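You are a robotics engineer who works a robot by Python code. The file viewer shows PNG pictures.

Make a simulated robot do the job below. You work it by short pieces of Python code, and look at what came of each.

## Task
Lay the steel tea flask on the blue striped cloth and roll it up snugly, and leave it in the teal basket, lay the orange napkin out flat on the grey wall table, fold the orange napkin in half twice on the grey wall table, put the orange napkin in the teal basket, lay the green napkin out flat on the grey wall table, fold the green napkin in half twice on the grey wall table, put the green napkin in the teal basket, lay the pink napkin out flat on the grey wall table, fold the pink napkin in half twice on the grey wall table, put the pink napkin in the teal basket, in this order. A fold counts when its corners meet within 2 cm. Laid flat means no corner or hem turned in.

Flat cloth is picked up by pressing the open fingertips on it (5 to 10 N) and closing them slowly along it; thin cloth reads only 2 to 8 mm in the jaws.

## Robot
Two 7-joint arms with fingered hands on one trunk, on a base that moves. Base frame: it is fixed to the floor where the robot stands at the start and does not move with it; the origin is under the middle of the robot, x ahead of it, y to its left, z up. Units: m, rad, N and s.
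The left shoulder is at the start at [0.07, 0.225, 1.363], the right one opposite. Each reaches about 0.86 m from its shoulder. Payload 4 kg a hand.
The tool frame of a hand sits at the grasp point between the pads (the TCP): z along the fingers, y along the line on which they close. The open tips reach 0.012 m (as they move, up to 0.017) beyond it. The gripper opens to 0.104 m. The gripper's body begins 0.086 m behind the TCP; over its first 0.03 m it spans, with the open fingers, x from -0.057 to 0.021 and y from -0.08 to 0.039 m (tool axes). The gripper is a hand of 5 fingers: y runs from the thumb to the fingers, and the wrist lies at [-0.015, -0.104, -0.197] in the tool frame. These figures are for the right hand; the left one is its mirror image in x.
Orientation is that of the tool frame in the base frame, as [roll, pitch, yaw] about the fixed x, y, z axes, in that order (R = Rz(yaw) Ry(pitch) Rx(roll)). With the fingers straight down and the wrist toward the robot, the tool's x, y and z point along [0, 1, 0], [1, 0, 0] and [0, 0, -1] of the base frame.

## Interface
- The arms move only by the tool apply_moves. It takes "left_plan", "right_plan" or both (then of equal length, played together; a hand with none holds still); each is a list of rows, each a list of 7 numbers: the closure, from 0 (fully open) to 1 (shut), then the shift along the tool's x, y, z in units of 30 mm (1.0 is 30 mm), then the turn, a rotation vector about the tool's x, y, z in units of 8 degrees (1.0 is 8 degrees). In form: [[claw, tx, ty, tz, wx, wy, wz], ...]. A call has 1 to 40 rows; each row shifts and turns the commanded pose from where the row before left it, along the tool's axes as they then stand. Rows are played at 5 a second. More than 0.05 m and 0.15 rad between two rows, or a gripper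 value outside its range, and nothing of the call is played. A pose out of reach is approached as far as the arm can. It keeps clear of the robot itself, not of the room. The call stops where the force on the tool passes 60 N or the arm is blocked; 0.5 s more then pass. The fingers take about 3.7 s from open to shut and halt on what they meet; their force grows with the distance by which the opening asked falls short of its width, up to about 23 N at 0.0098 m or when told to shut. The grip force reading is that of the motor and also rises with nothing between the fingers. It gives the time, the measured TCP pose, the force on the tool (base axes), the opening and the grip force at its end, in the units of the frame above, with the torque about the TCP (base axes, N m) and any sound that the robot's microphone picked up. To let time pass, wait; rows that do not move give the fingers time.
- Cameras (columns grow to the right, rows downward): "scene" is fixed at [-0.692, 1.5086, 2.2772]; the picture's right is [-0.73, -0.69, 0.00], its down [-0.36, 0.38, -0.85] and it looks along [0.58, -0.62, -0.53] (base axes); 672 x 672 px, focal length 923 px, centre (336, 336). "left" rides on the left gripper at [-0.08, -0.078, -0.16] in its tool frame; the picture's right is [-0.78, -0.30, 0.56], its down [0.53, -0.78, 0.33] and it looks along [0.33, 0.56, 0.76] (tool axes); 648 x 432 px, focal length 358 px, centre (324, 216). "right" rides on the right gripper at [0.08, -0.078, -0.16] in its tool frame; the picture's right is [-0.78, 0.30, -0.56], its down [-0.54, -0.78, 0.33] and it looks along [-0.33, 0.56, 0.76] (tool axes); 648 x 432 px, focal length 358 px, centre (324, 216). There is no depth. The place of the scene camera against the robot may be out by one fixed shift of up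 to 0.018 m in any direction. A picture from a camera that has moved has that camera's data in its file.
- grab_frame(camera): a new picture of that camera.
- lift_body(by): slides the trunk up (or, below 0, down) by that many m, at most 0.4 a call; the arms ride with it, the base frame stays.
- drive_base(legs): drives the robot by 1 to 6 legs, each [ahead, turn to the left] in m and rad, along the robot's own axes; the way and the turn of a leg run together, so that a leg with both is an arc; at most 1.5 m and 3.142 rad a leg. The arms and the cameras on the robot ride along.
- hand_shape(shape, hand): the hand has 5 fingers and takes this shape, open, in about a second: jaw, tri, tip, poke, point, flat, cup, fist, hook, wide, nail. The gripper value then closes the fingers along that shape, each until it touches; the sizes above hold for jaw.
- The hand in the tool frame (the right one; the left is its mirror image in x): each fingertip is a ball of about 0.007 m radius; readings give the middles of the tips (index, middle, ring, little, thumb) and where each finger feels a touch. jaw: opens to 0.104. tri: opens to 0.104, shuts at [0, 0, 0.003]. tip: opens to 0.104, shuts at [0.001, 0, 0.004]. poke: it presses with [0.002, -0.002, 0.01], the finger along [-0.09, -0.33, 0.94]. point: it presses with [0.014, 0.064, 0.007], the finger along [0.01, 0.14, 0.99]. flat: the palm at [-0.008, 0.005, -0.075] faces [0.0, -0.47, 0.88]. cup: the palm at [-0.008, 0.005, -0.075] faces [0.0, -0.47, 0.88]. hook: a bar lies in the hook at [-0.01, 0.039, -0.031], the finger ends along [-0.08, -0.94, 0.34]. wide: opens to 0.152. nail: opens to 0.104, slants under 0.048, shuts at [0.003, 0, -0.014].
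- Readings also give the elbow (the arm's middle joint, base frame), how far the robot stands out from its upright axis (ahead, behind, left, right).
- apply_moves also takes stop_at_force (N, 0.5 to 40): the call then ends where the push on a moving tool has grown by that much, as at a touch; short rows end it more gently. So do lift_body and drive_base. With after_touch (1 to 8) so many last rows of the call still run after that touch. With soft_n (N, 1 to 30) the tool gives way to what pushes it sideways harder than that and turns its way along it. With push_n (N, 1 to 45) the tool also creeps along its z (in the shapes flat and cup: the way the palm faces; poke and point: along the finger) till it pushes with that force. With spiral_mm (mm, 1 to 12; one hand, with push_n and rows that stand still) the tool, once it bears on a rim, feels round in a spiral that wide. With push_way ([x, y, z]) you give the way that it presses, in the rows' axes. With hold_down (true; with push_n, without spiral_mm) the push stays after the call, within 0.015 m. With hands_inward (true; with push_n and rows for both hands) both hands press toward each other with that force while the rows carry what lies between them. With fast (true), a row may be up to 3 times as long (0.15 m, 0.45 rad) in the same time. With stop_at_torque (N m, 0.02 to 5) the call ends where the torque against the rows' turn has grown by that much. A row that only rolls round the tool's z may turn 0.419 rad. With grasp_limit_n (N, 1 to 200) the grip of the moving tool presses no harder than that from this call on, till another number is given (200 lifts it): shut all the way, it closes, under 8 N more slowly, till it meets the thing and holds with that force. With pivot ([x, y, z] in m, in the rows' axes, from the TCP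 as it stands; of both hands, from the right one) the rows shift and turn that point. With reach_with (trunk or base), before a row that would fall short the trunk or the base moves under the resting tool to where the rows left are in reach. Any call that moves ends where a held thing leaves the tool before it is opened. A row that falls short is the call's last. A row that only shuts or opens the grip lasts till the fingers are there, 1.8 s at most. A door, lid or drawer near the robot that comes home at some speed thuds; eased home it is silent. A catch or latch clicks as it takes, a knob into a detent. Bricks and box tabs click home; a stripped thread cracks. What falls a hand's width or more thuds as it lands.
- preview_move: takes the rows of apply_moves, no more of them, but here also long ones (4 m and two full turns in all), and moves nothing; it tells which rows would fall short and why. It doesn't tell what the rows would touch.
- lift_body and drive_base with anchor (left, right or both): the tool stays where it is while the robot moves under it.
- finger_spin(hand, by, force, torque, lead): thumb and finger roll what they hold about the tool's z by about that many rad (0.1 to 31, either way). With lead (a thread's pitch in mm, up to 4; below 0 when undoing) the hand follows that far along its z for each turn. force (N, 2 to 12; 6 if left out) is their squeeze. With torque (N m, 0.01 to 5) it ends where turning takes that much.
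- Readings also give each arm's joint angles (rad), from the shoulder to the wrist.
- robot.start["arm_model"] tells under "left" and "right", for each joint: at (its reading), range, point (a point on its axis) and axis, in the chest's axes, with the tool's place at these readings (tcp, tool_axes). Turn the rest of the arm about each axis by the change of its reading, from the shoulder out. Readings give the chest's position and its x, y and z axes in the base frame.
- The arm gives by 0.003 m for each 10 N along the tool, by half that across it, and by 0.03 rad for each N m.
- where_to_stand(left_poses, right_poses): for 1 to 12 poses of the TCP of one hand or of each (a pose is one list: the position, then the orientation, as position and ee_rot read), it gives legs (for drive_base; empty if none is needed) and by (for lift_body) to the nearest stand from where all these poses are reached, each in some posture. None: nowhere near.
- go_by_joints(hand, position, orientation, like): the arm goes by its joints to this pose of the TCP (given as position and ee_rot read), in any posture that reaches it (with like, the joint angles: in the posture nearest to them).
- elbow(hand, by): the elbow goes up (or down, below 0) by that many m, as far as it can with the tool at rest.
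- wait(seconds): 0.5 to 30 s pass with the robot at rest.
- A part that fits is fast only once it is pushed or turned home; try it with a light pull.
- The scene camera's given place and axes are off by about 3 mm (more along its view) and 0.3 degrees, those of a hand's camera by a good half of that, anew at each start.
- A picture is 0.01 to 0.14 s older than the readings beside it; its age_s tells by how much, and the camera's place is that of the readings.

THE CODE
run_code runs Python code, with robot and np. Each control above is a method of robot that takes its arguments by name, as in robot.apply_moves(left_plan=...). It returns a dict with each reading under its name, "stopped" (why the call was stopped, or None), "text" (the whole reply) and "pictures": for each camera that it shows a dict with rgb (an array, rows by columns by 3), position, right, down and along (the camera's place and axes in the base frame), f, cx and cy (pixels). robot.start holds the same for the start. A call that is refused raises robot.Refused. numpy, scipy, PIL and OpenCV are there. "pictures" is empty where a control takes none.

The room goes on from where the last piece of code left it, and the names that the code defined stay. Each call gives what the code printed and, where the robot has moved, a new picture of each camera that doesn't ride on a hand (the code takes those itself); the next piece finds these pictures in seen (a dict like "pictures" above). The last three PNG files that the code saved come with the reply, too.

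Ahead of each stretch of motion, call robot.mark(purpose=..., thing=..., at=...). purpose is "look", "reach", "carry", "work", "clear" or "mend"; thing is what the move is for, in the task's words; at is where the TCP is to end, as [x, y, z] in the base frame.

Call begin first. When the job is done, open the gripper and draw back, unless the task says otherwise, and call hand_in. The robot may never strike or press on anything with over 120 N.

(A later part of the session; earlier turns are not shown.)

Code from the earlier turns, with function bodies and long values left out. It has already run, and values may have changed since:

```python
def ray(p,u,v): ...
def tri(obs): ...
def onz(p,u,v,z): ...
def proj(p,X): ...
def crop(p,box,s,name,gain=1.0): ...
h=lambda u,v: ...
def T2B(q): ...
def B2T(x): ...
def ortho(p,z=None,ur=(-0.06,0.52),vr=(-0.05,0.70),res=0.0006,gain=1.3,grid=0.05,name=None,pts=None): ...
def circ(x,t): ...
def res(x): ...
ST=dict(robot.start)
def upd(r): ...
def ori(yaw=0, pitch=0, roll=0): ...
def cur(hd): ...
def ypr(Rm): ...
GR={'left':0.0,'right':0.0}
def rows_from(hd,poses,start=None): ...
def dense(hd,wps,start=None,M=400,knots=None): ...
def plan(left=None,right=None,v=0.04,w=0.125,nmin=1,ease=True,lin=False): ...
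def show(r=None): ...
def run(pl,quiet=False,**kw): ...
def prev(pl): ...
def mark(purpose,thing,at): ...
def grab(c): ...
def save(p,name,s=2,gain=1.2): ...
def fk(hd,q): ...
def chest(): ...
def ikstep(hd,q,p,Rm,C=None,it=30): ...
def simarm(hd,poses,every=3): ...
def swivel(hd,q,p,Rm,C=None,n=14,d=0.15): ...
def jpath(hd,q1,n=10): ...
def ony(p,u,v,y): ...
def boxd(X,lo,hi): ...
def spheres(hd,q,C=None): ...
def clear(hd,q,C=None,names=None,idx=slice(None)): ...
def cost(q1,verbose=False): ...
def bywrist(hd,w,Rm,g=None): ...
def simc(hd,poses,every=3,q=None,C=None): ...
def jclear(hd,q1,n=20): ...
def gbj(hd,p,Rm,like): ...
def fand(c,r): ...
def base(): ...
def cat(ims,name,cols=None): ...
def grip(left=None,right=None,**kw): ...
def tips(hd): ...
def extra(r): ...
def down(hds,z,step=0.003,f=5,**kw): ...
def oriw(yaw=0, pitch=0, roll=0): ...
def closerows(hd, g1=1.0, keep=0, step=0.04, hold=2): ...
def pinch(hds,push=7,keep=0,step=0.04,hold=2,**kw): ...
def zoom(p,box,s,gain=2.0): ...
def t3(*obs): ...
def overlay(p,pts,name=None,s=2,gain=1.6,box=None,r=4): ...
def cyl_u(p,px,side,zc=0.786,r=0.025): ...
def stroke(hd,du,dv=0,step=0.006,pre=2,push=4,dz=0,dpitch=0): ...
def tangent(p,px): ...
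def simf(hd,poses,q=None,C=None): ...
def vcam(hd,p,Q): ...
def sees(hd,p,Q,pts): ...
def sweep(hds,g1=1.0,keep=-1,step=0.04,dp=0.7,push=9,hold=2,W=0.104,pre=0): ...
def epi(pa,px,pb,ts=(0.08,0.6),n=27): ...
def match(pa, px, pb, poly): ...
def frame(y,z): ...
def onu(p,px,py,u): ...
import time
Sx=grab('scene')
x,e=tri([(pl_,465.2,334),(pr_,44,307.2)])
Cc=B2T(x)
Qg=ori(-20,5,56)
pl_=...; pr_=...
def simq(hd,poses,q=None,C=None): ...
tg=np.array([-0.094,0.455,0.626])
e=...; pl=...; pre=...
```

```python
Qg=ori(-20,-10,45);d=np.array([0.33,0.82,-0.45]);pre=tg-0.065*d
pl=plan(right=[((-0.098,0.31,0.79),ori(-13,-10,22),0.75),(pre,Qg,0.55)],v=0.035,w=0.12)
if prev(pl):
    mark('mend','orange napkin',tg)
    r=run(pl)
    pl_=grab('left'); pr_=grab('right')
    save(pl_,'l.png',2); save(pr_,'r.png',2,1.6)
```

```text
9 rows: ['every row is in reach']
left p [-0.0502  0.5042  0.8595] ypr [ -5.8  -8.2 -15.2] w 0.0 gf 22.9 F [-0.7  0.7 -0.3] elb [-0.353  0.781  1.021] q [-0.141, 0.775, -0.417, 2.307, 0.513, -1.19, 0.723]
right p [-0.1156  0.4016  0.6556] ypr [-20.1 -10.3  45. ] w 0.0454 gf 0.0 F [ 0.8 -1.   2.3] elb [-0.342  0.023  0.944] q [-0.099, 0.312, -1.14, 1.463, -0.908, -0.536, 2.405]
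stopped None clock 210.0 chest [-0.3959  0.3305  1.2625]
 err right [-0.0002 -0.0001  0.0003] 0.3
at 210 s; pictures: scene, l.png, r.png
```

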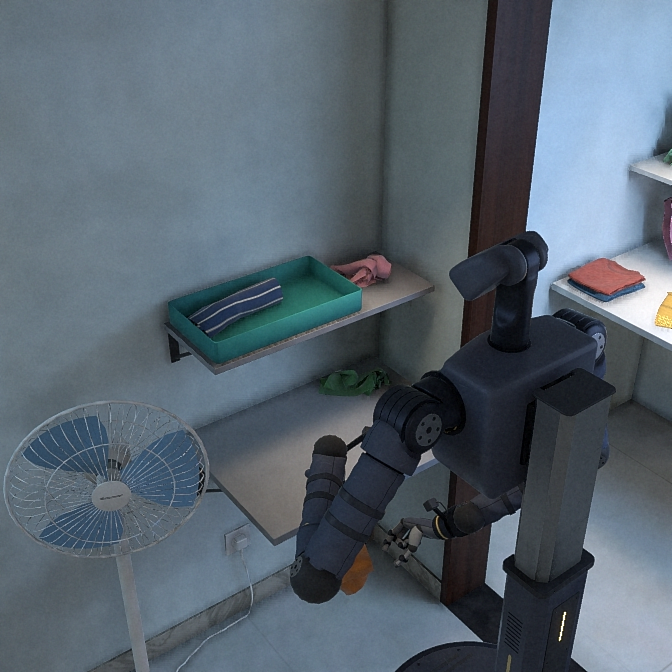

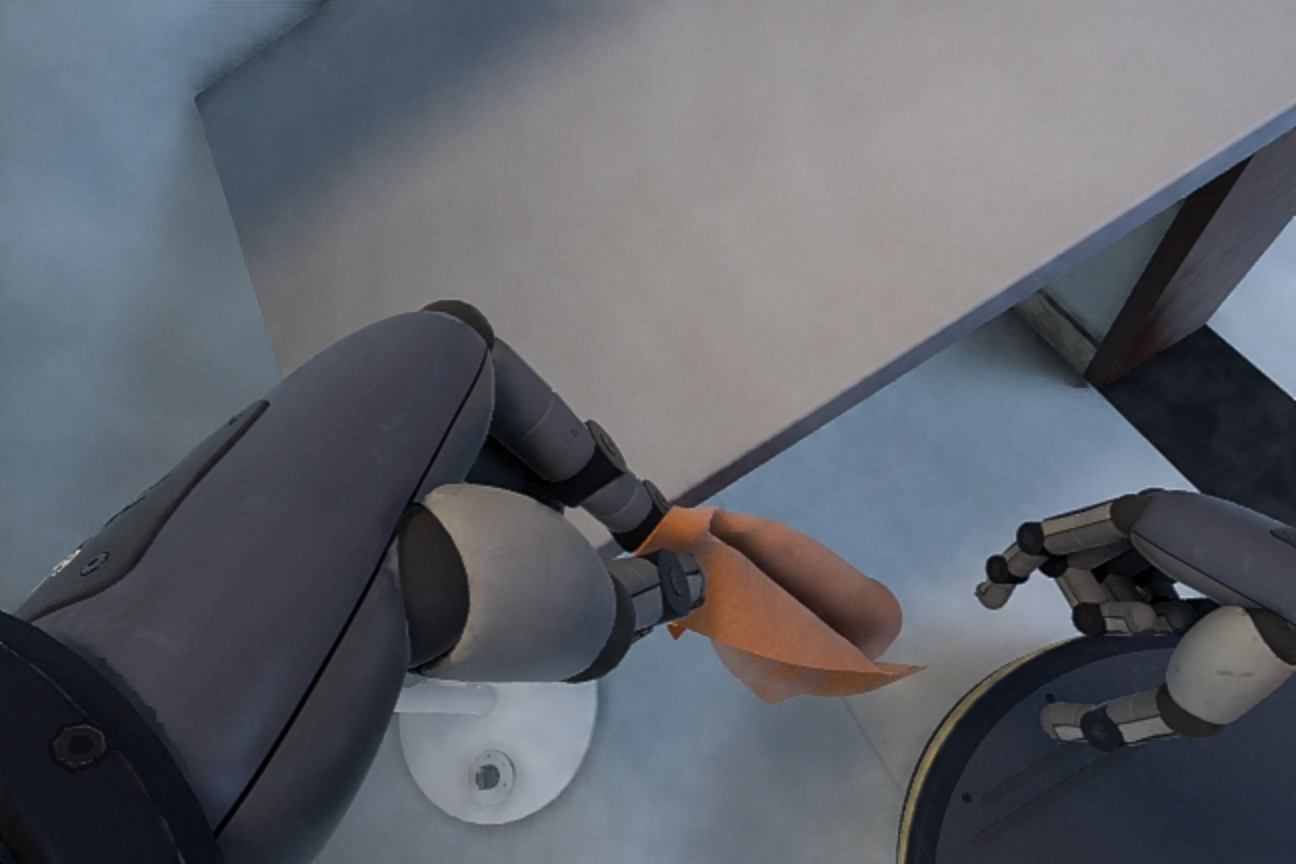

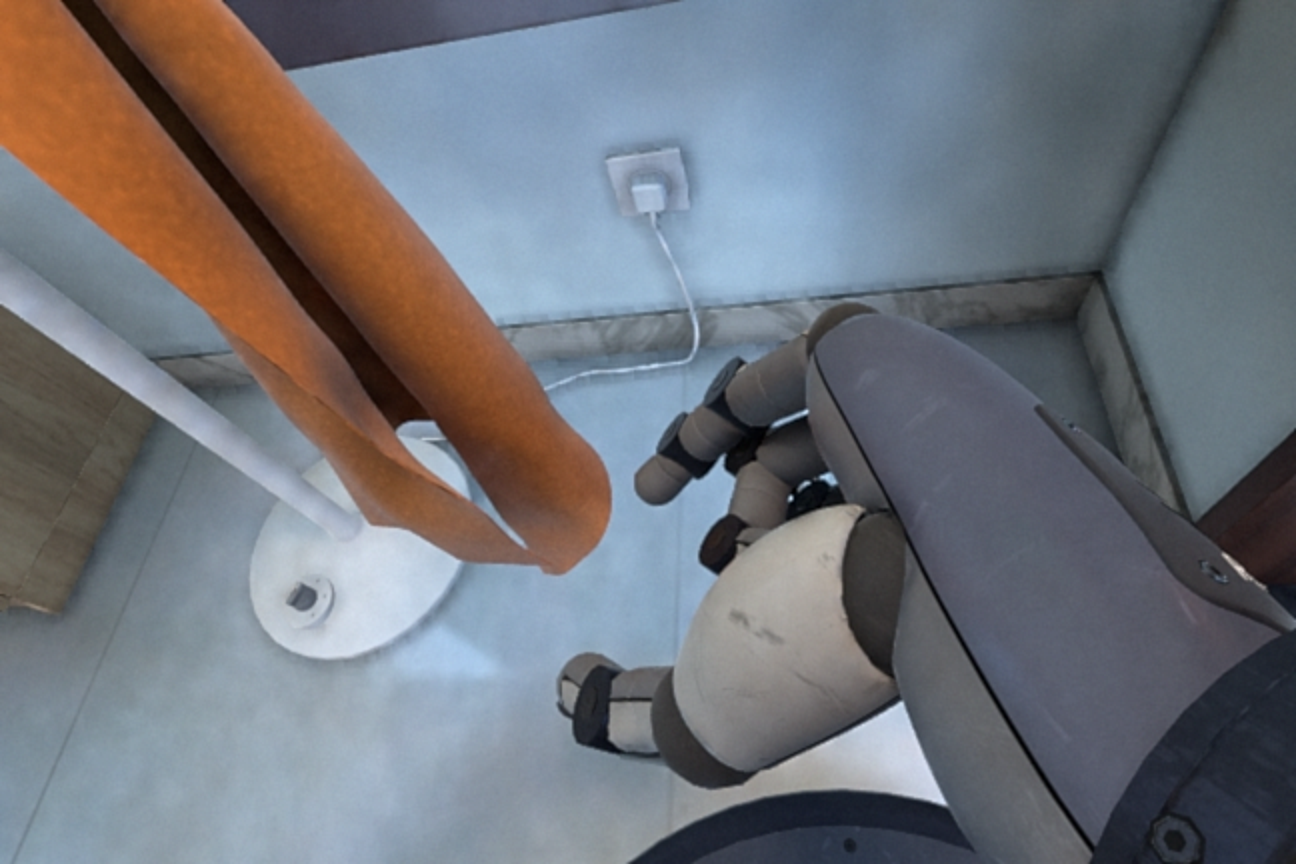

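```python
pl_=grab('left'); pr_=grab('right');Sx=grab('scene')
cat([zoom(pl_,(360,280,480,380),7,1.6),zoom(pr_,(170,200,310,300),6,2.2)],'z.png',1)
x,e=tri([(pl_,465.2,334),(pr_,274,283)]);print(B2T(x),e)
```

```text
[-0.1012  0.4409  0.6155] [0. 0.]
at 210 s; pictures: z.png
```

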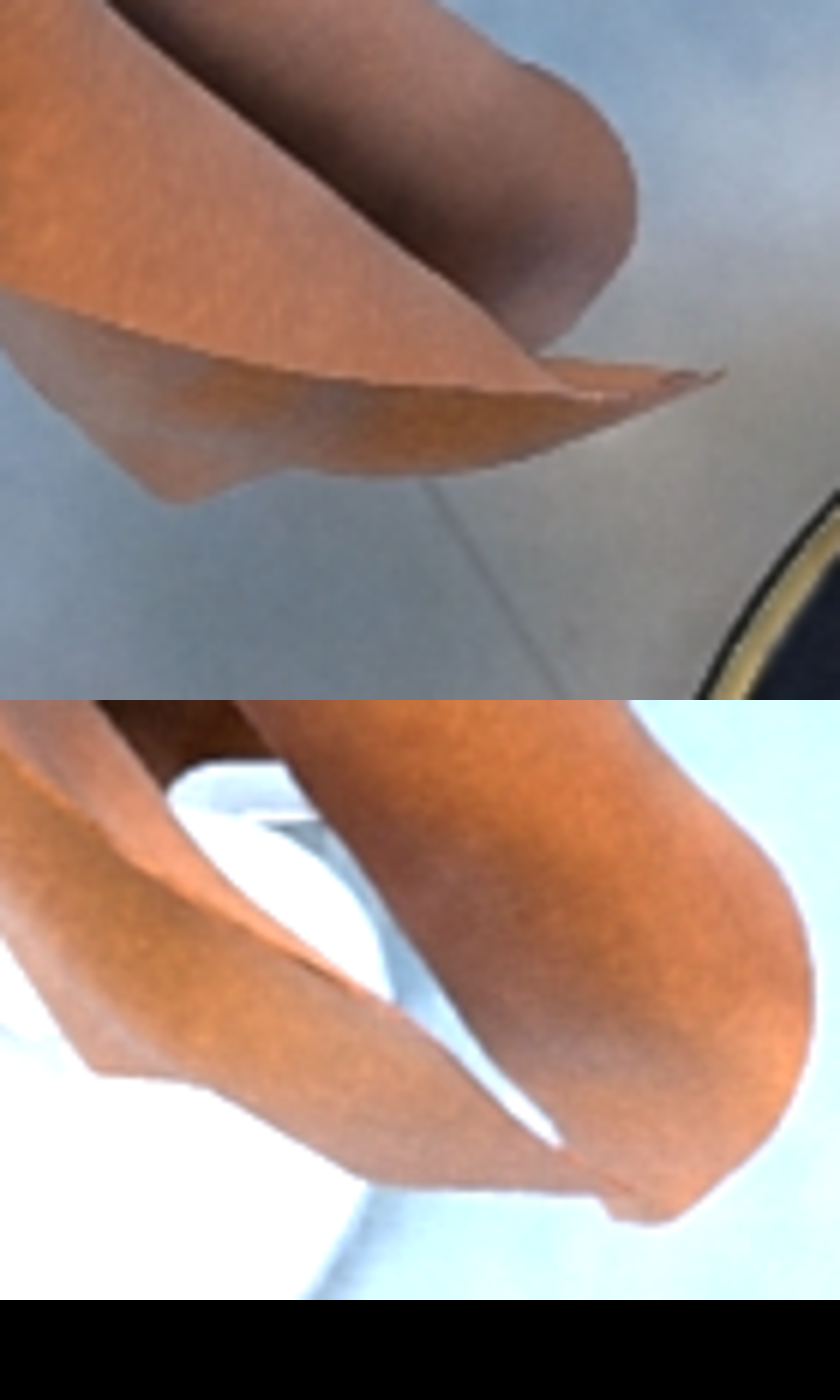

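```python
x,e=tri([(pl_,463.6,333.1),(pr_,275.3,282)]);Cc=B2T(x);print(Cc,e)
zl=lambda x,y:(2*(360+x/7),2*(280+y/7)); zr=lambda x,y:(2*(170+x/6),2*(200+(y-700)/6))
hemDC_r=[zr(*q) for q in [(632,1192),(560,1148),(450,1050),(390,1005),(250,935),(130,860),(0,740)]]
hemCB_r=[zr(*q) for q in [(632,1192),(500,1190),(375,1185),(205,1085),(100,1072),(0,930)]]
for q in [(660,378),(600,398),(500,392),(380,383)]:
    X,e=match(pl_,zl(*q),pr_,hemDC_r);print('DC',np.round(X,4),e,np.round(np.linalg.norm(X-Cc),3))
for q in [(650,405),(570,442),(480,470),(300,468),(180,503)]:
    X,e=match(pl_,zl(*q),pr_,hemCB_r);print('CB',np.round(X,4),e,np.round(np.linalg.norm(X-Cc),3))
print(tips('right'))
```

```text
[-0.0995  0.4414  0.6124] [0.0002 0.0002]
DC [-0.097   0.4535  0.6629] 0.1 0.052
DC [-0.0959  0.4627  0.6821] 0.1 0.073
DC [-0.0887  0.4731  0.6736] 1.0 0.07
DC [-0.0785  0.4865  0.6554] 3.2 0.066
CB [-0.0982  0.4538  0.6102] 0.2 0.013
CB [-0.0967  0.4673  0.6082] 0.1 0.026
CB [-0.0937  0.4815  0.615 ] 0.1 0.041
CB [-0.0792  0.5062  0.6002] 0.0 0.069
CB [-0.0737  0.527   0.5926] 0.4 0.092
[[-0.0863  0.3977  0.6489]
 [-0.1246  0.3621  0.6828]
 [-0.1325  0.3461  0.6783]
 [-0.1362  0.3348  0.6745]
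 [-0.1458  0.4104  0.6577]]
at 210 s; pictures: none, as the robot has not moved
```

```python
tg=np.array([-0.0962,0.463,0.632])
pl=plan(right=[(tg,ori(-15,-10,45),0.6)],v=0.018)
if prev(pl):
    r=run(pl,quiet=True)
    pl_=grab('left'); pr_=grab('right');a=[zoom(pl_,(340,240,540,400),4,1.6),zoom(pr_,(190,190,390,350),4,2.0)]
    r=grip(right=[0.72,0.86,1,1]);extra(r)
    pl_=grab('left'); pr_=grab('right');a+=[zoom(pl_,(340,240,540,400),4,1.6),zoom(pr_,(190,190,390,350),4,2.0)]
    cat(a,'z.png',2)
```

```text
5 rows: ['every row is in reach']
left p [-0.0502  0.5043  0.8595] ypr [ -5.8  -8.2 -15.4] w 0.0 gf 22.6 F [ 0.1 -0.4 -0.6] elb [-0.353  0.781  1.021] q [-0.141, 0.775, -0.417, 2.307, 0.513, -1.19, 0.723]
right p [-0.0959  0.4633  0.6318] ypr [-15.   -9.8  45.1] w 0.0 gf 23.5 F [ 25.4 -43.9  11.2] elb [-0.31   0.083  0.933] q [0.009, 0.131, -1.173, 1.204, -0.929, -0.449, 2.412]
stopped None clock 215.4 chest [-0.3959  0.3306  1.2624]
['left_mean force: [0.09, -0.43, -0.37]', 'left_ft_torque: [-0.03, -0.04, -0.03]', 'left_shape: tip', 'left_fingertips: [[-0.0013, 0.0067, 0.0056], [0.0096, -0.0023, -0.0588], [0.0254, -0.0046, -0.0654], [0.0375, -0.0064, -0.0712], [0.001, -0.0036, 0.0031]]', 'right_mean force: [0.98, -1.52, 0.64]', 'right_ft_torque: [-0.2, 0.38, 0.1]', 'right_shape: tip', 'right_fingertips: [[0.0034, 0.0016, 0.0039], [-0.0089, -0.0046, -0.0491], [-0.0249, -0.0073, -0.0573], [-0.0359, -0.0079, -0.063], [-0.0014, -0.0069, 0.0032]]']
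at 217 s; pictures: scene, z.png
```

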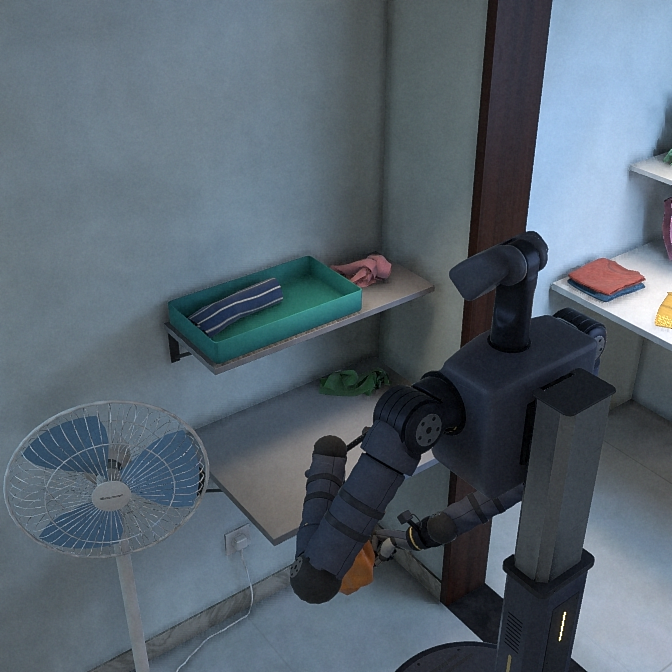

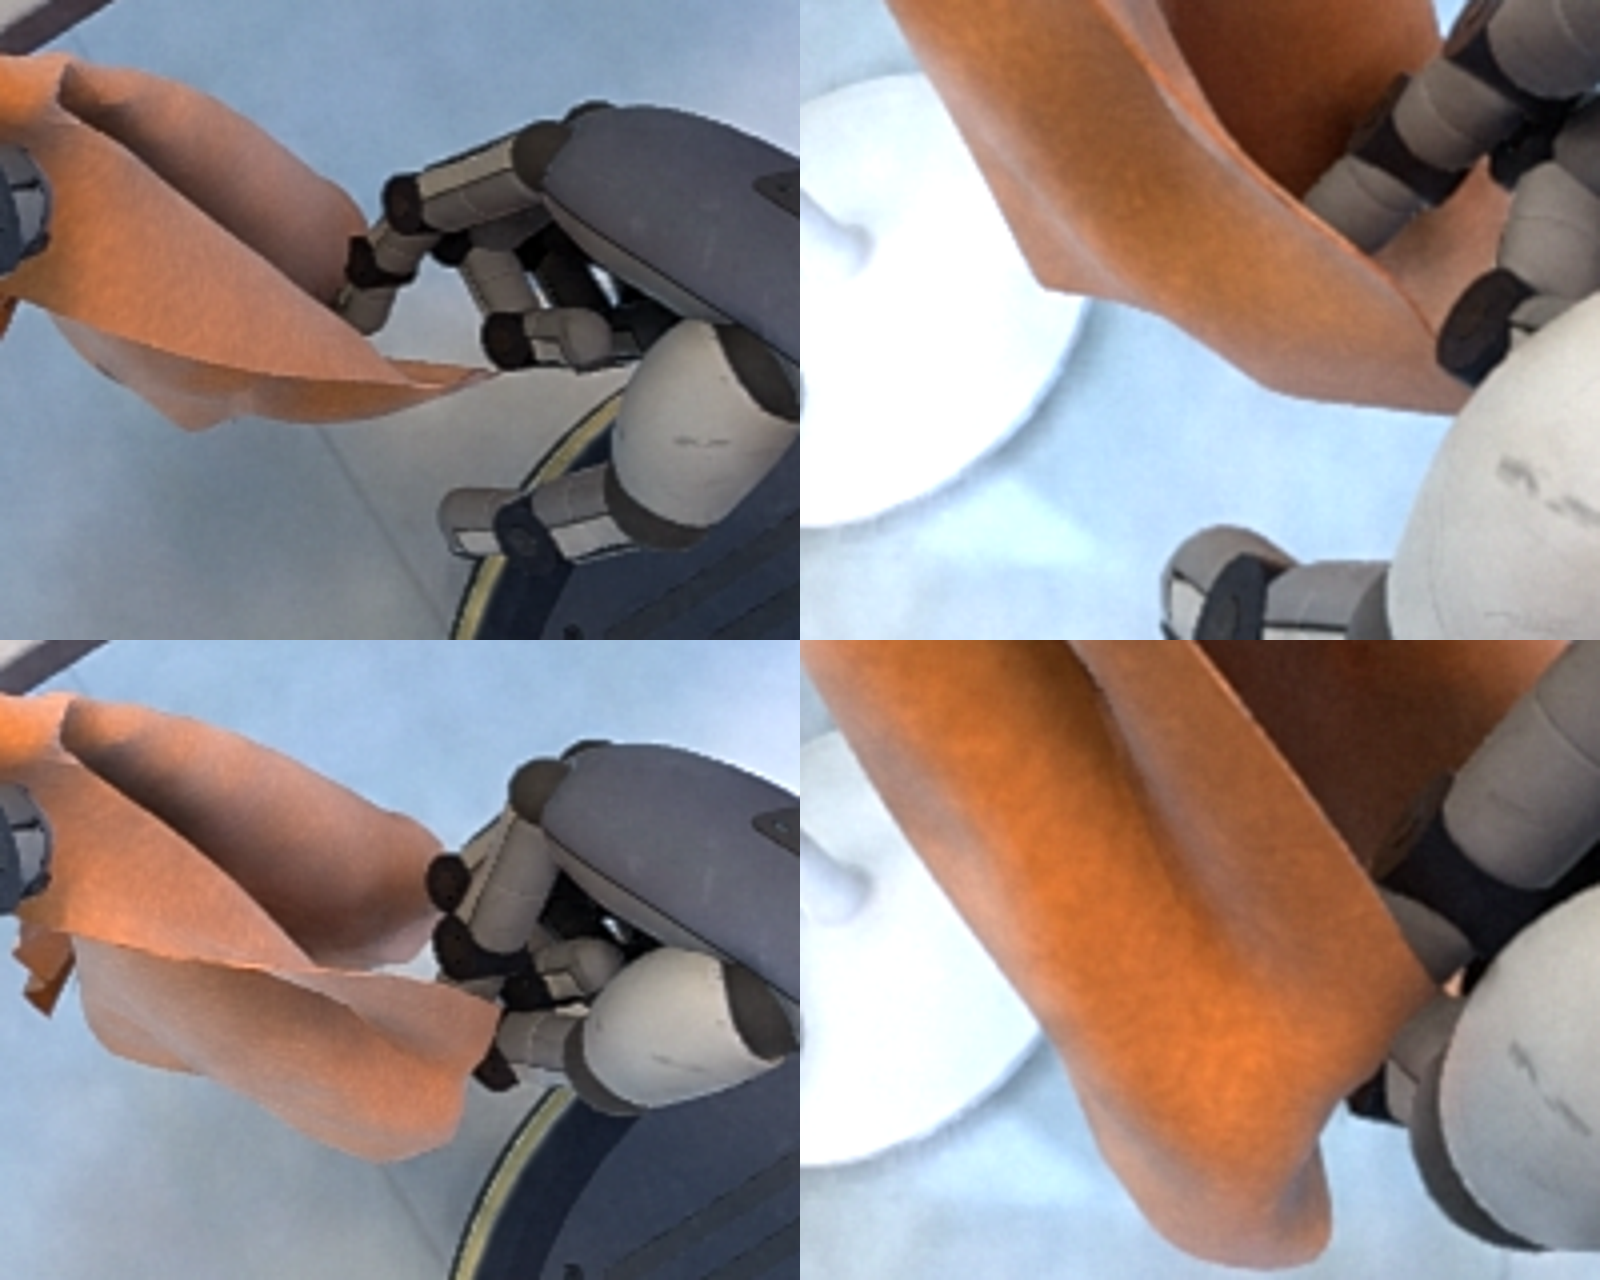

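```python
print(r['text'])
a=[]
for i in range(2):
    pl_=grab('left'); pr_=grab('right');a+=[zoom(pl_,(320,220,560,412),3.5,1.6),zoom(pr_,(150,150,390,342),3.5,2.0)]
    time.sleep(0.5)
cat(a,'z.png',2)
```

```text
clock: 215.4
left_position: [0.3962, 0.3451, 0.8595]
left_ee_rot: [-2.999, 0.268, 1.279]
left_ft_force: [0.0, -0.4, -0.6]
left_mean force: [0.09, -0.43, -0.37]
left_ft_torque: [-0.03, -0.04, -0.03]
left_width: 0.0
left_finger_force: 22.6
left_shape: tip
left_fingertips: [[-0.0013, 0.0067, 0.0056], [0.0096, -0.0023, -0.0588], [0.0254, -0.0046, -0.0654], [0.0375, -0.0064, -0.0712], [0.001, -0.0036, 0.0031]]
left_joint angles: [-0.141, 0.775, -0.417, 2.307, 0.513, -1.19, 0.723]
left_elbow: [0.151, 0.674, 1.021]
right_position: [0.3436, 0.3135, 0.6318]
right_ee_rot: [-2.971, -0.787, 1.119]
right_ft_force: [16.7, -47.9, 11.2]
right_mean force: [0.98, -1.52, 0.64]
right_ft_torque: [-0.2, 0.38, 0.1]
right_width: 0.0
right_finger_force: 23.5
right_shape: tip
right_fingertips: [[0.0034, 0.0016, 0.0039], [-0.0089, -0.0046, -0.0491], [-0.0249, -0.0073, -0.0573], [-0.0359, -0.0079, -0.063], [-0.0014, -0.0069, 0.0032]]
right_joint angles: [0.009, 0.131, -1.173, 1.204, -0.929, -0.449, 2.412]
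right_elbow: [0.062, -0.02, 0.933]
right joints allow a turn about the tool's z of: [1.222, -0.175]
trunk travel left (down, up): [-0.758, 0.182]
robot x, y, heading: [0.0256, 0.2373, -0.162]
stands out: [0.41, 0.27, 0.53, 0.33]
chest position: [0.0239, 0.2397, 1.2624]
chest axes: [[0.9863, -0.1648, -0.0001], [0.1648, 0.9863, -0.0002], [0.0001, 0.0002, 1.0]]
at 218 s; pictures: z.png
```

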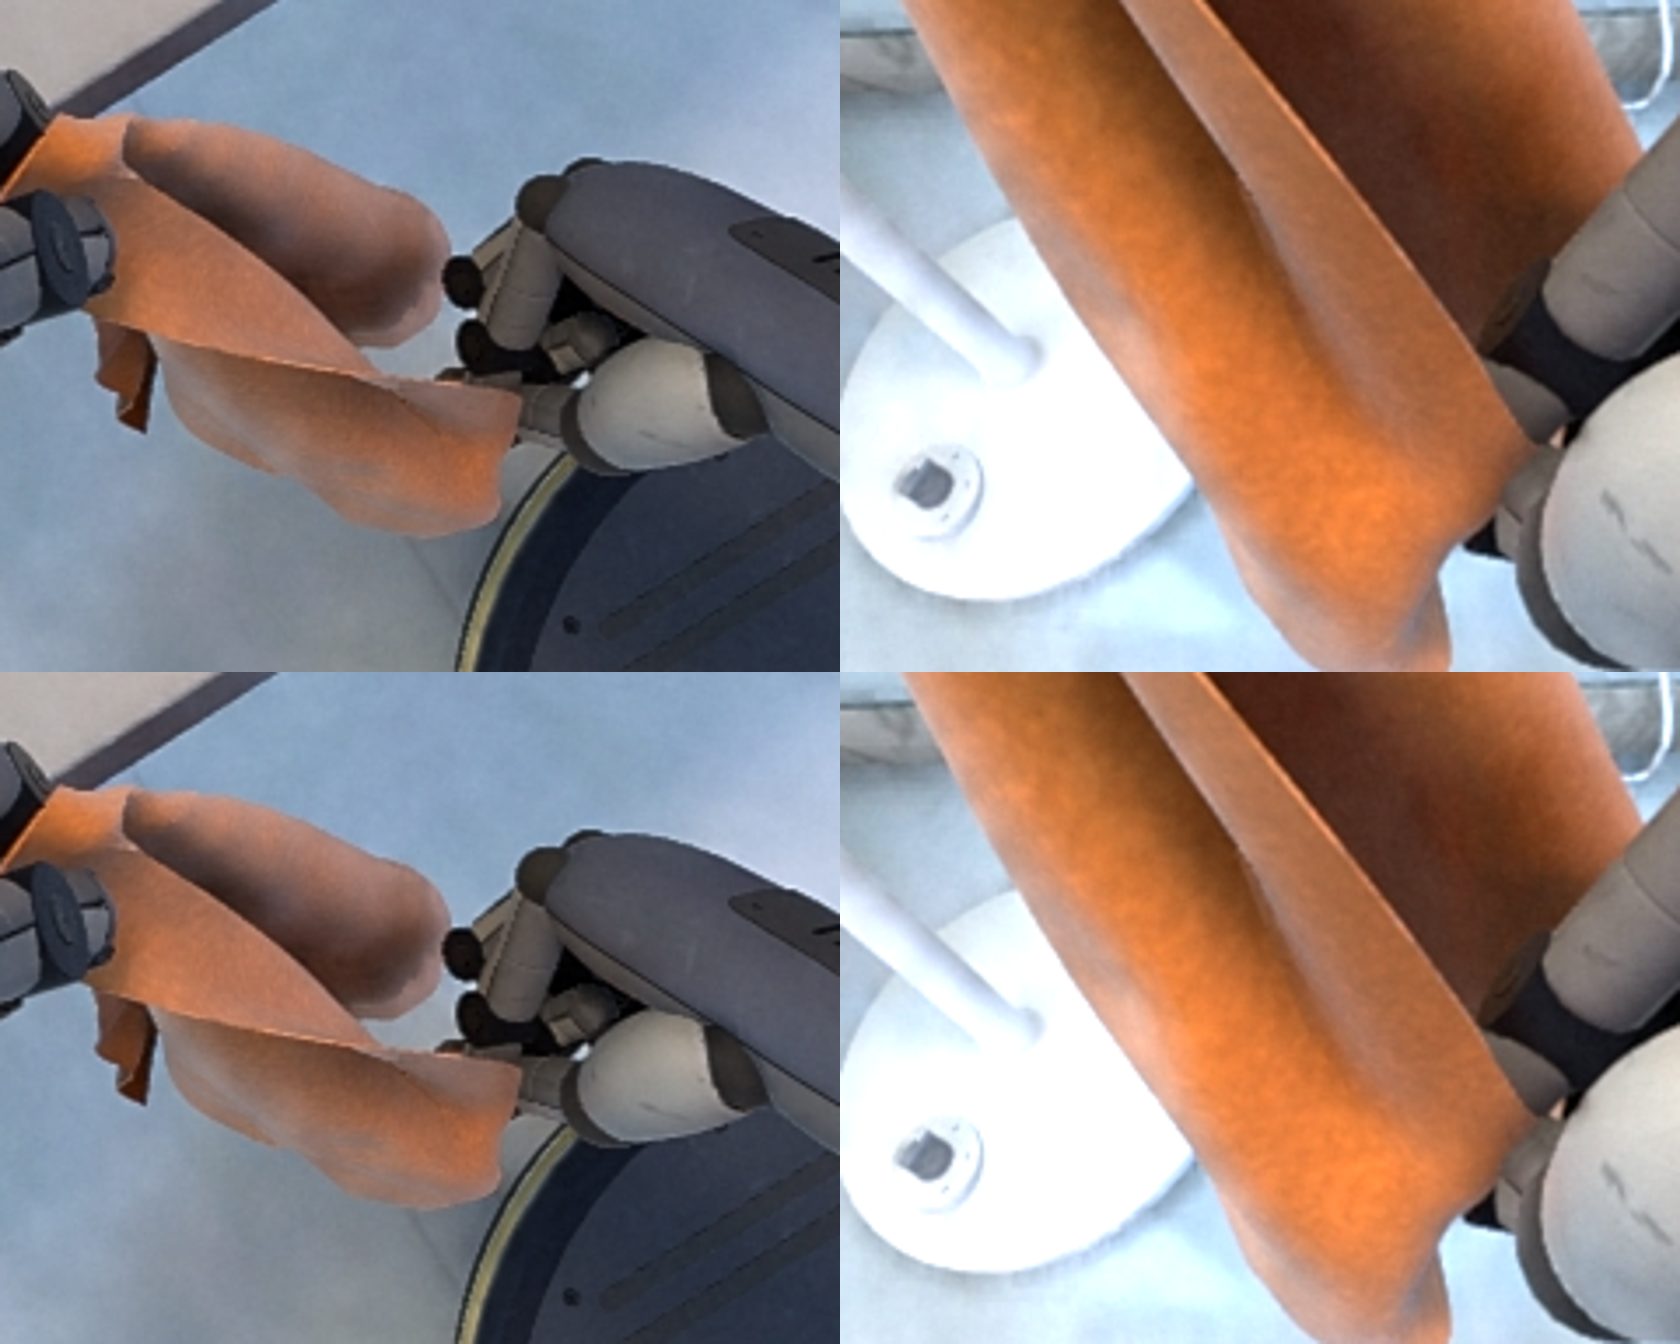

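```python
r=robot.preview_move(right_plan=[[1,0,0,0,0,0,0]]);print(r['text'])
r=robot.grab_frame(camera='right');print(r['text'])
pr_=r['pictures']['right'];save(pr_,'r.png',2,1.8)
Sx=grab('scene');zoom(Sx,(330,500,450,620),7,2.2).save('z.png')
```

```text
every row is in reach
right fingertips at the last pose, as now bent (base frame): [[0.328, 0.318, 0.641], [0.332, 0.269, 0.664], [0.322, 0.253, 0.66], [0.316, 0.243, 0.655], [0.346, 0.302, 0.625]]
taken
at 218 s; pictures: scene, r.png, z.png
```

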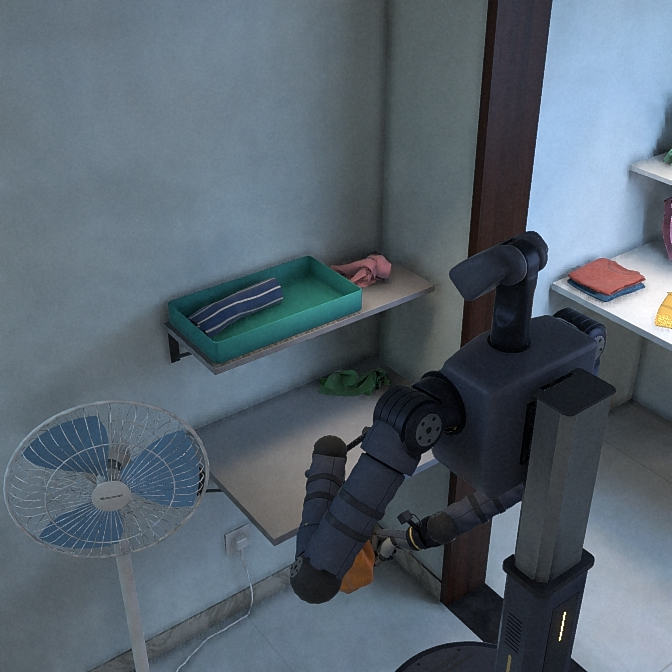

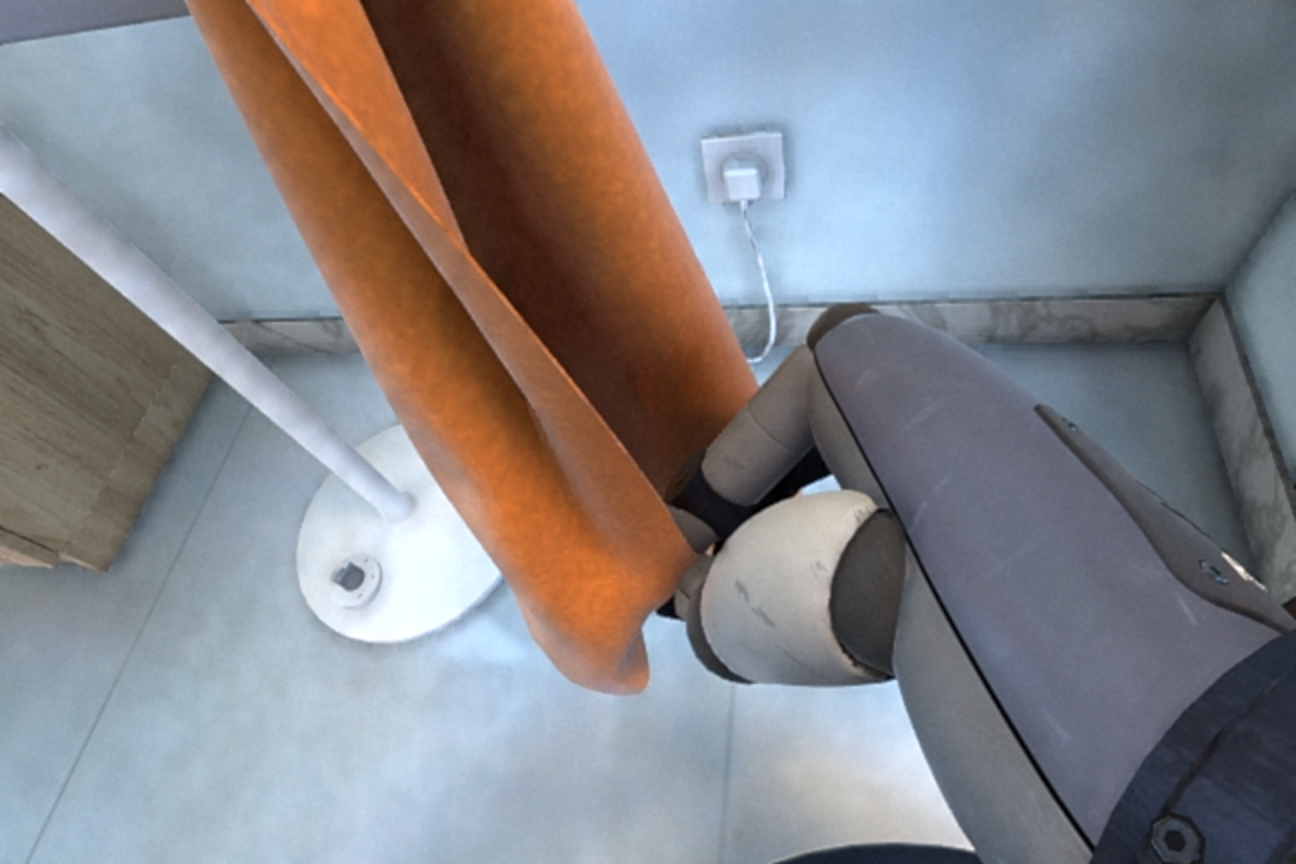

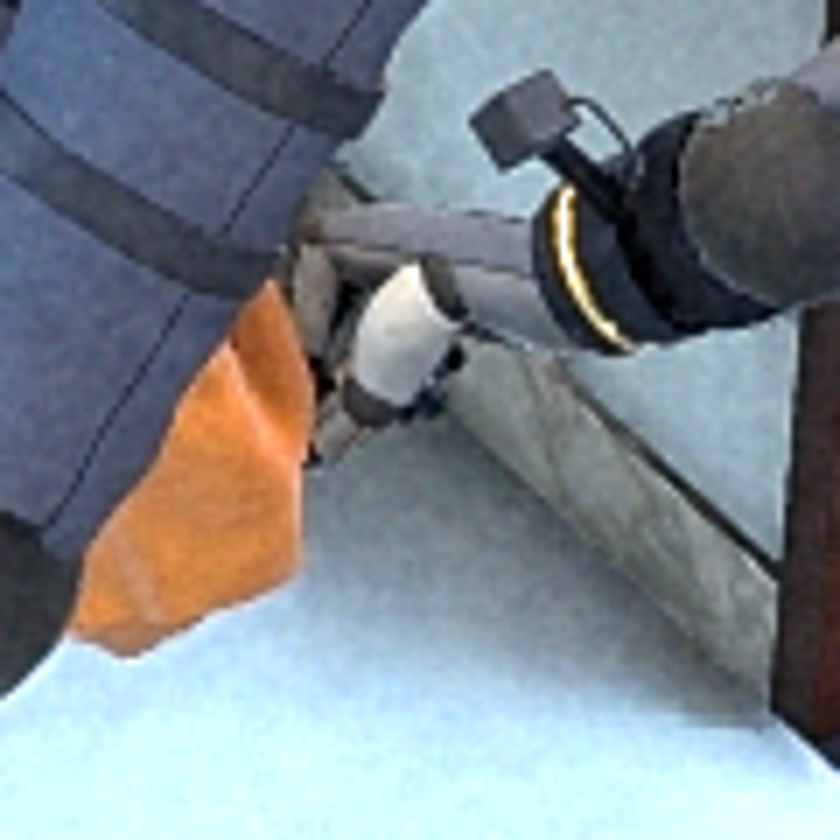

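```python
r=grip(right=[0.8,0.6,0.6]);extra(r)
time.sleep(2.0)
a=[]
pl_=grab('left'); pr_=grab('right');a+=[zoom(pl_,(320,220,560,412),3.5,1.6),zoom(pr_,(150,150,390,342),3.5,2.0)]
cat(a,'z.png',2)
```

```text
left p [-0.0502  0.5043  0.8595] ypr [ -5.8  -8.2 -15.2] w 0.0 gf 23.4 F [-0.5 -0.2 -1.1] elb [-0.353  0.781  1.021] q [-0.141, 0.775, -0.417, 2.307, 0.513, -1.19, 0.723]
right p [-0.0955  0.4631  0.6317] ypr [-15.1  -9.8  45.1] w 0.0395 gf 0.0 F [ 0.5 -0.6  0.5] elb [-0.31   0.083  0.933] q [0.009, 0.131, -1.173, 1.203, -0.932, -0.45, 2.416]
stopped None clock 219.4 chest [-0.3959  0.3306  1.2624]
['left_mean force: [-0.43, -0.04, -1.2]', 'left_ft_torque: [-0.05, -0.08, 0.04]', 'left_shape: tip', 'left_fingertips: [[-0.0013, 0.0067, 0.0056], [0.0096, -0.0023, -0.0588], [0.0254, -0.0046, -0.0654], [0.0375, -0.0064, -0.0712], [0.001, -0.0036, 0.0031]]', 'right_mean force: [0.65, -0.25, 0.97]', 'right_ft_torque: [-0.17, 0.39, -0.06]', 'right_shape: tip', 'right_fingertips: [[-0.0003, 0.0274, 0.0038], [-0.0094, -0.0033, -0.0484], [-0.0249, -0.007, -0.055], [-0.037, -0.0079, -0.0616], [0.0002, -0.0283, 0.0033]]']
at 220 s; pictures: scene, z.png
```

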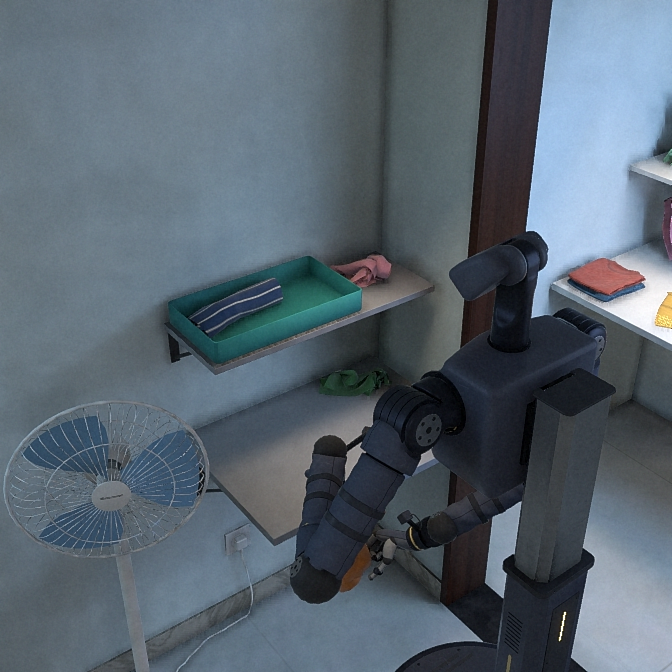

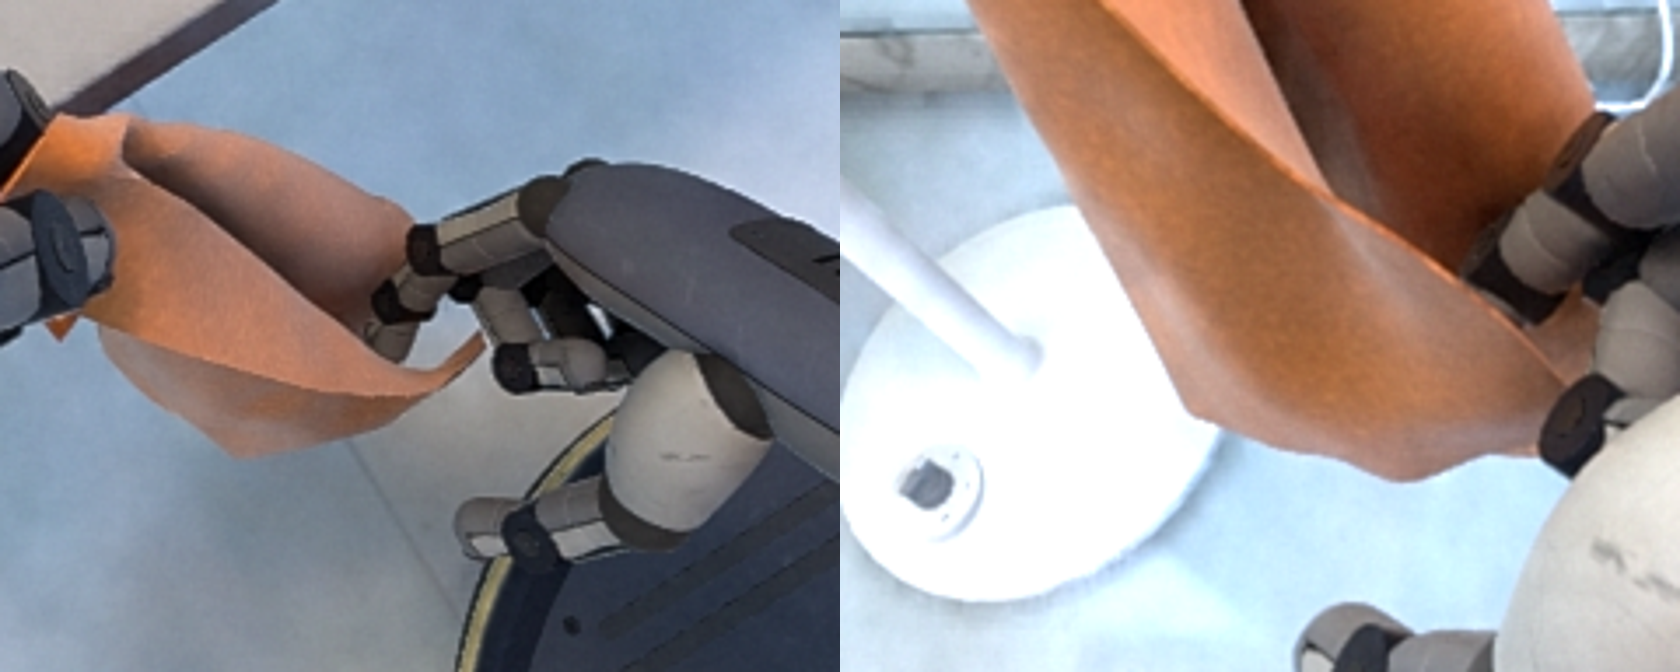

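```python
r=grip(right=[0.75,0.88,1,1,1],grasp_limit_n=7);extra(r)
time.sleep(1.5)
pl_=grab('left'); pr_=grab('right');a=[zoom(pl_,(320,220,560,412),3.5,1.6),zoom(pr_,(150,150,390,342),3.5,2.0)]
cat(a,'z.png',2)
def tipsnow(hd):
    t=robot.preview_move(**{hd+'_plan':[[GR[hd],0,0,0,0,0,0]]})['text'].split('\n')[-1]
    X=B2T(np.array(eval(t.split(': ')[-1])));p,Q=cur(hd);return np.round((X-p)@Q,4)
print(tipsnow('right')[[0,4]],tipsnow('left')[[0,4]])
```

```text
left p [-0.0502  0.5043  0.8594] ypr [ -5.8  -8.2 -15.2] w 0.0 gf 23.1 F [-0.9 -0.4 -1. ] elb [-0.353  0.781  1.021] q [-0.141, 0.775, -0.417, 2.307, 0.513, -1.19, 0.723]
right p [-0.0955  0.4631  0.6317] ypr [-15.1  -9.8  45.1] w 0.0 gf 6.4 F [ 0.6 -0.8  0.3] elb [-0.31   0.083  0.933] q [0.009, 0.131, -1.173, 1.204, -0.932, -0.45, 2.414]
stopped None clock 222.8 chest [-0.3959  0.3306  1.2624]
['left_mean force: [-0.79, -0.05, -0.99]', 'left_ft_torque: [-0.02, -0.14, 0.1]', 'left_shape: tip', 'left_fingertips: [[-0.0013, 0.0067, 0.0056], [0.0096, -0.0023, -0.0588], [0.0254, -0.0046, -0.0654], [0.0375, -0.0064, -0.0712], [0.001, -0.0036, 0.0031]]', 'right_mean force: [0.32, -0.64, 0.19]', 'right_ft_torque: [-0.09, 0.27, 0.0]', 'right_shape: tip', 'right_fingertips: [[0.0031, 0.0038, 0.004], [-0.0087, -0.004, -0.0489], [-0.0249, -0.0064, -0.0568], [-0.0351, -0.0076, -0.0642], [-0.0016, -0.0092, 0.0041]]']
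[[ 0.0018  0.0031  0.0038]
 [-0.0012 -0.0084  0.0026]] [[-0.002   0.0069  0.0052]
 [-0.0006 -0.0036  0.0032]]
at 223 s; pictures: scene, z.png
```

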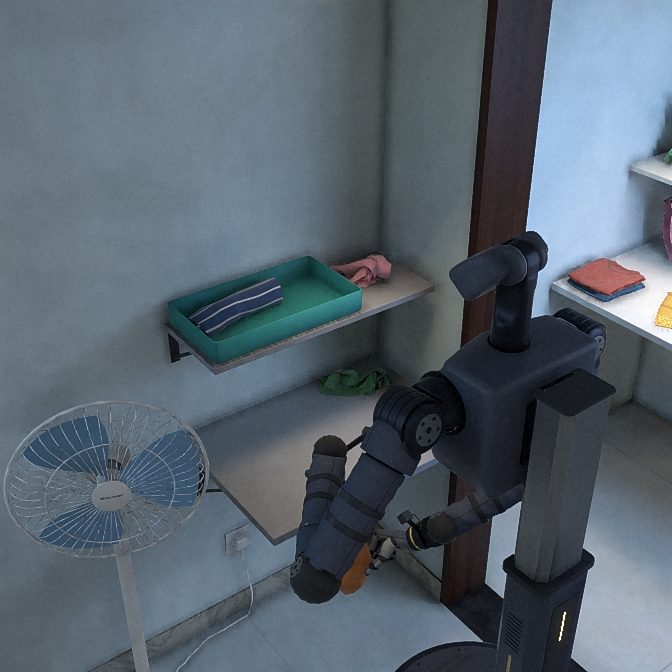

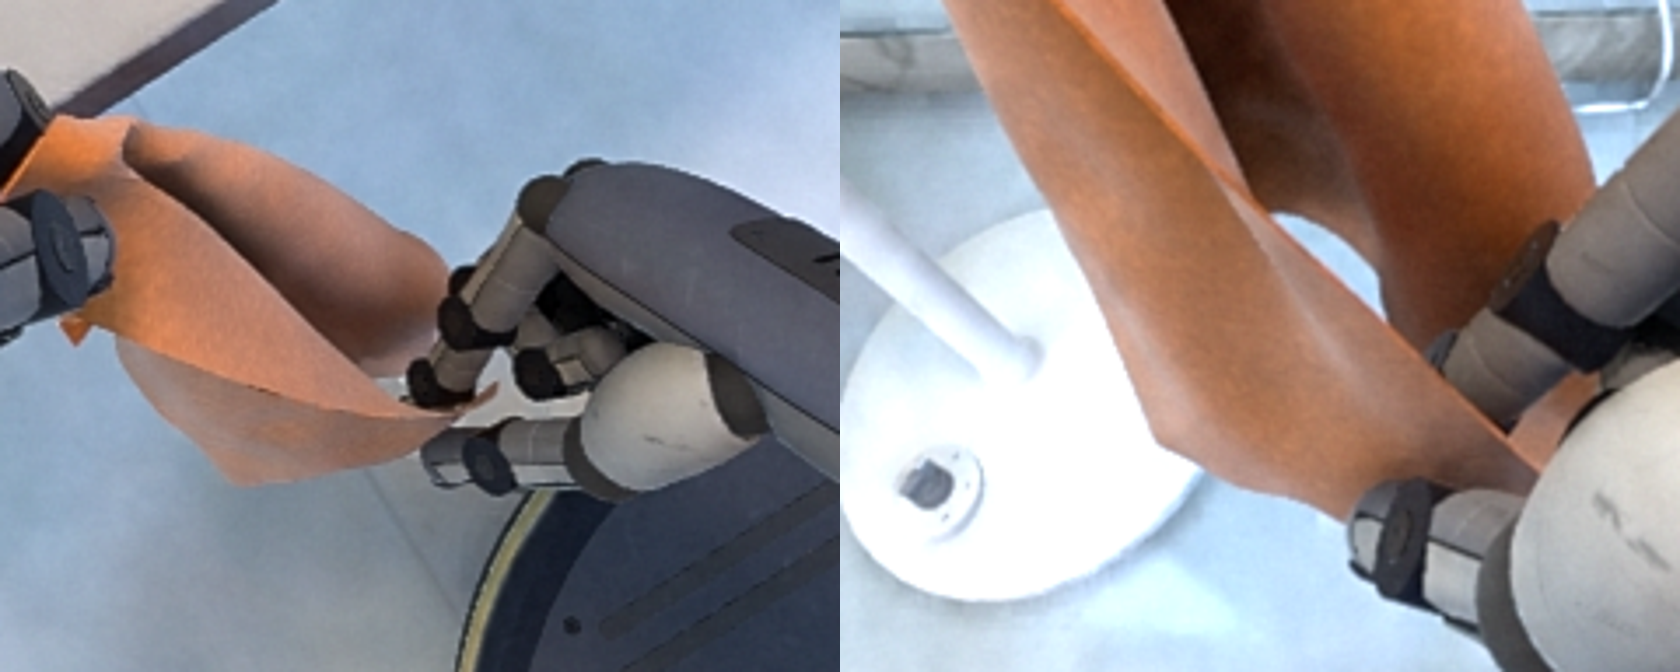

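```python
Lw=[((-0.055,0.52,0.865),ori(-3,-8,-15)),((-0.055,0.545,0.865),ori(0,-8,-13)),((-0.05,0.555,0.86),ori(2,-8,-12))]
Rw=[((-0.098,0.40,0.685),ori(-12,-10,40)),((-0.085,0.345,0.775),ori(-3,-10,32)),((-0.05,0.33,0.86),ori(6,-8,22))]
pl=plan(left=Lw,right=Rw,v=0.028,w=0.11)
print([round(float(np.linalg.norm(a[0]-b[0])),3) for a,b in zip(pl['left'],pl['right'])])
for hd in pl:
    Qs,e,elb,mn=simq(hd,pl[hd]);print(hd,np.round(Qs[-1],2),e,mn)
if prev(pl):
    mark('work','orange napkin',(-0.05,0.44,0.86))
    r=run(pl);time.sleep(2)
    pl_=grab('left'); pr_=grab('right');Sx=grab('scene')
    save(pl_,'l.png',2,1.4); save(pr_,'r.png',2,1.4)
    zoom(Sx,(280,440,440,610),5,2.2).save('z.png')
```

```text
[0.233, 0.228, 0.223, 0.22, 0.218, 0.219, 0.221, 0.221, 0.221, 0.223, 0.224, 0.225]
left [-0.22  0.84 -0.3   2.31  0.49 -1.19  0.81] 0.00011687224688927719 {'wall': 0.525, 'back': 0.425, 'shelf': 0.251, 'basket': 0.273, 'table': 0.08, 'fan': 0.149}
right [ 0.63  0.67 -1.41  2.21  0.28 -1.19  1.54] 7.129850092116716e-05 {'wall': 0.203, 'back': 0.423, 'shelf': 0.253, 'basket': 0.274, 'table': 0.009, 'fan': 0.359}
12 rows: ['every row is in reach']
left p [-0.0502  0.5546  0.8599] ypr [  1.8  -8.  -12.3] w 0.0 gf 23.0 F [ 0.  -2.3  0.7] elb [-0.375  0.799  1.043] q [-0.253, 0.848, -0.293, 2.325, 0.478, -1.171, 0.81]
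right p [-0.05    0.3306  0.8609] ypr [ 6.1 -7.8 22. ] w 0.0 gf 7.5 F [ 0.8 -0.1  0.8] elb [-0.16  -0.077  1.041] q [0.602, 0.665, -1.391, 2.224, 0.251, -1.208, 1.536]
stopped None clock 226.3 chest [-0.3958  0.3305  1.2632]
 err left [-0.0002 -0.0004 -0.0001] 0.3
 err right [-0.      0.0006  0.0009] 0.2
at 227 s; pictures: scene, l.png, r.png, z.png
```

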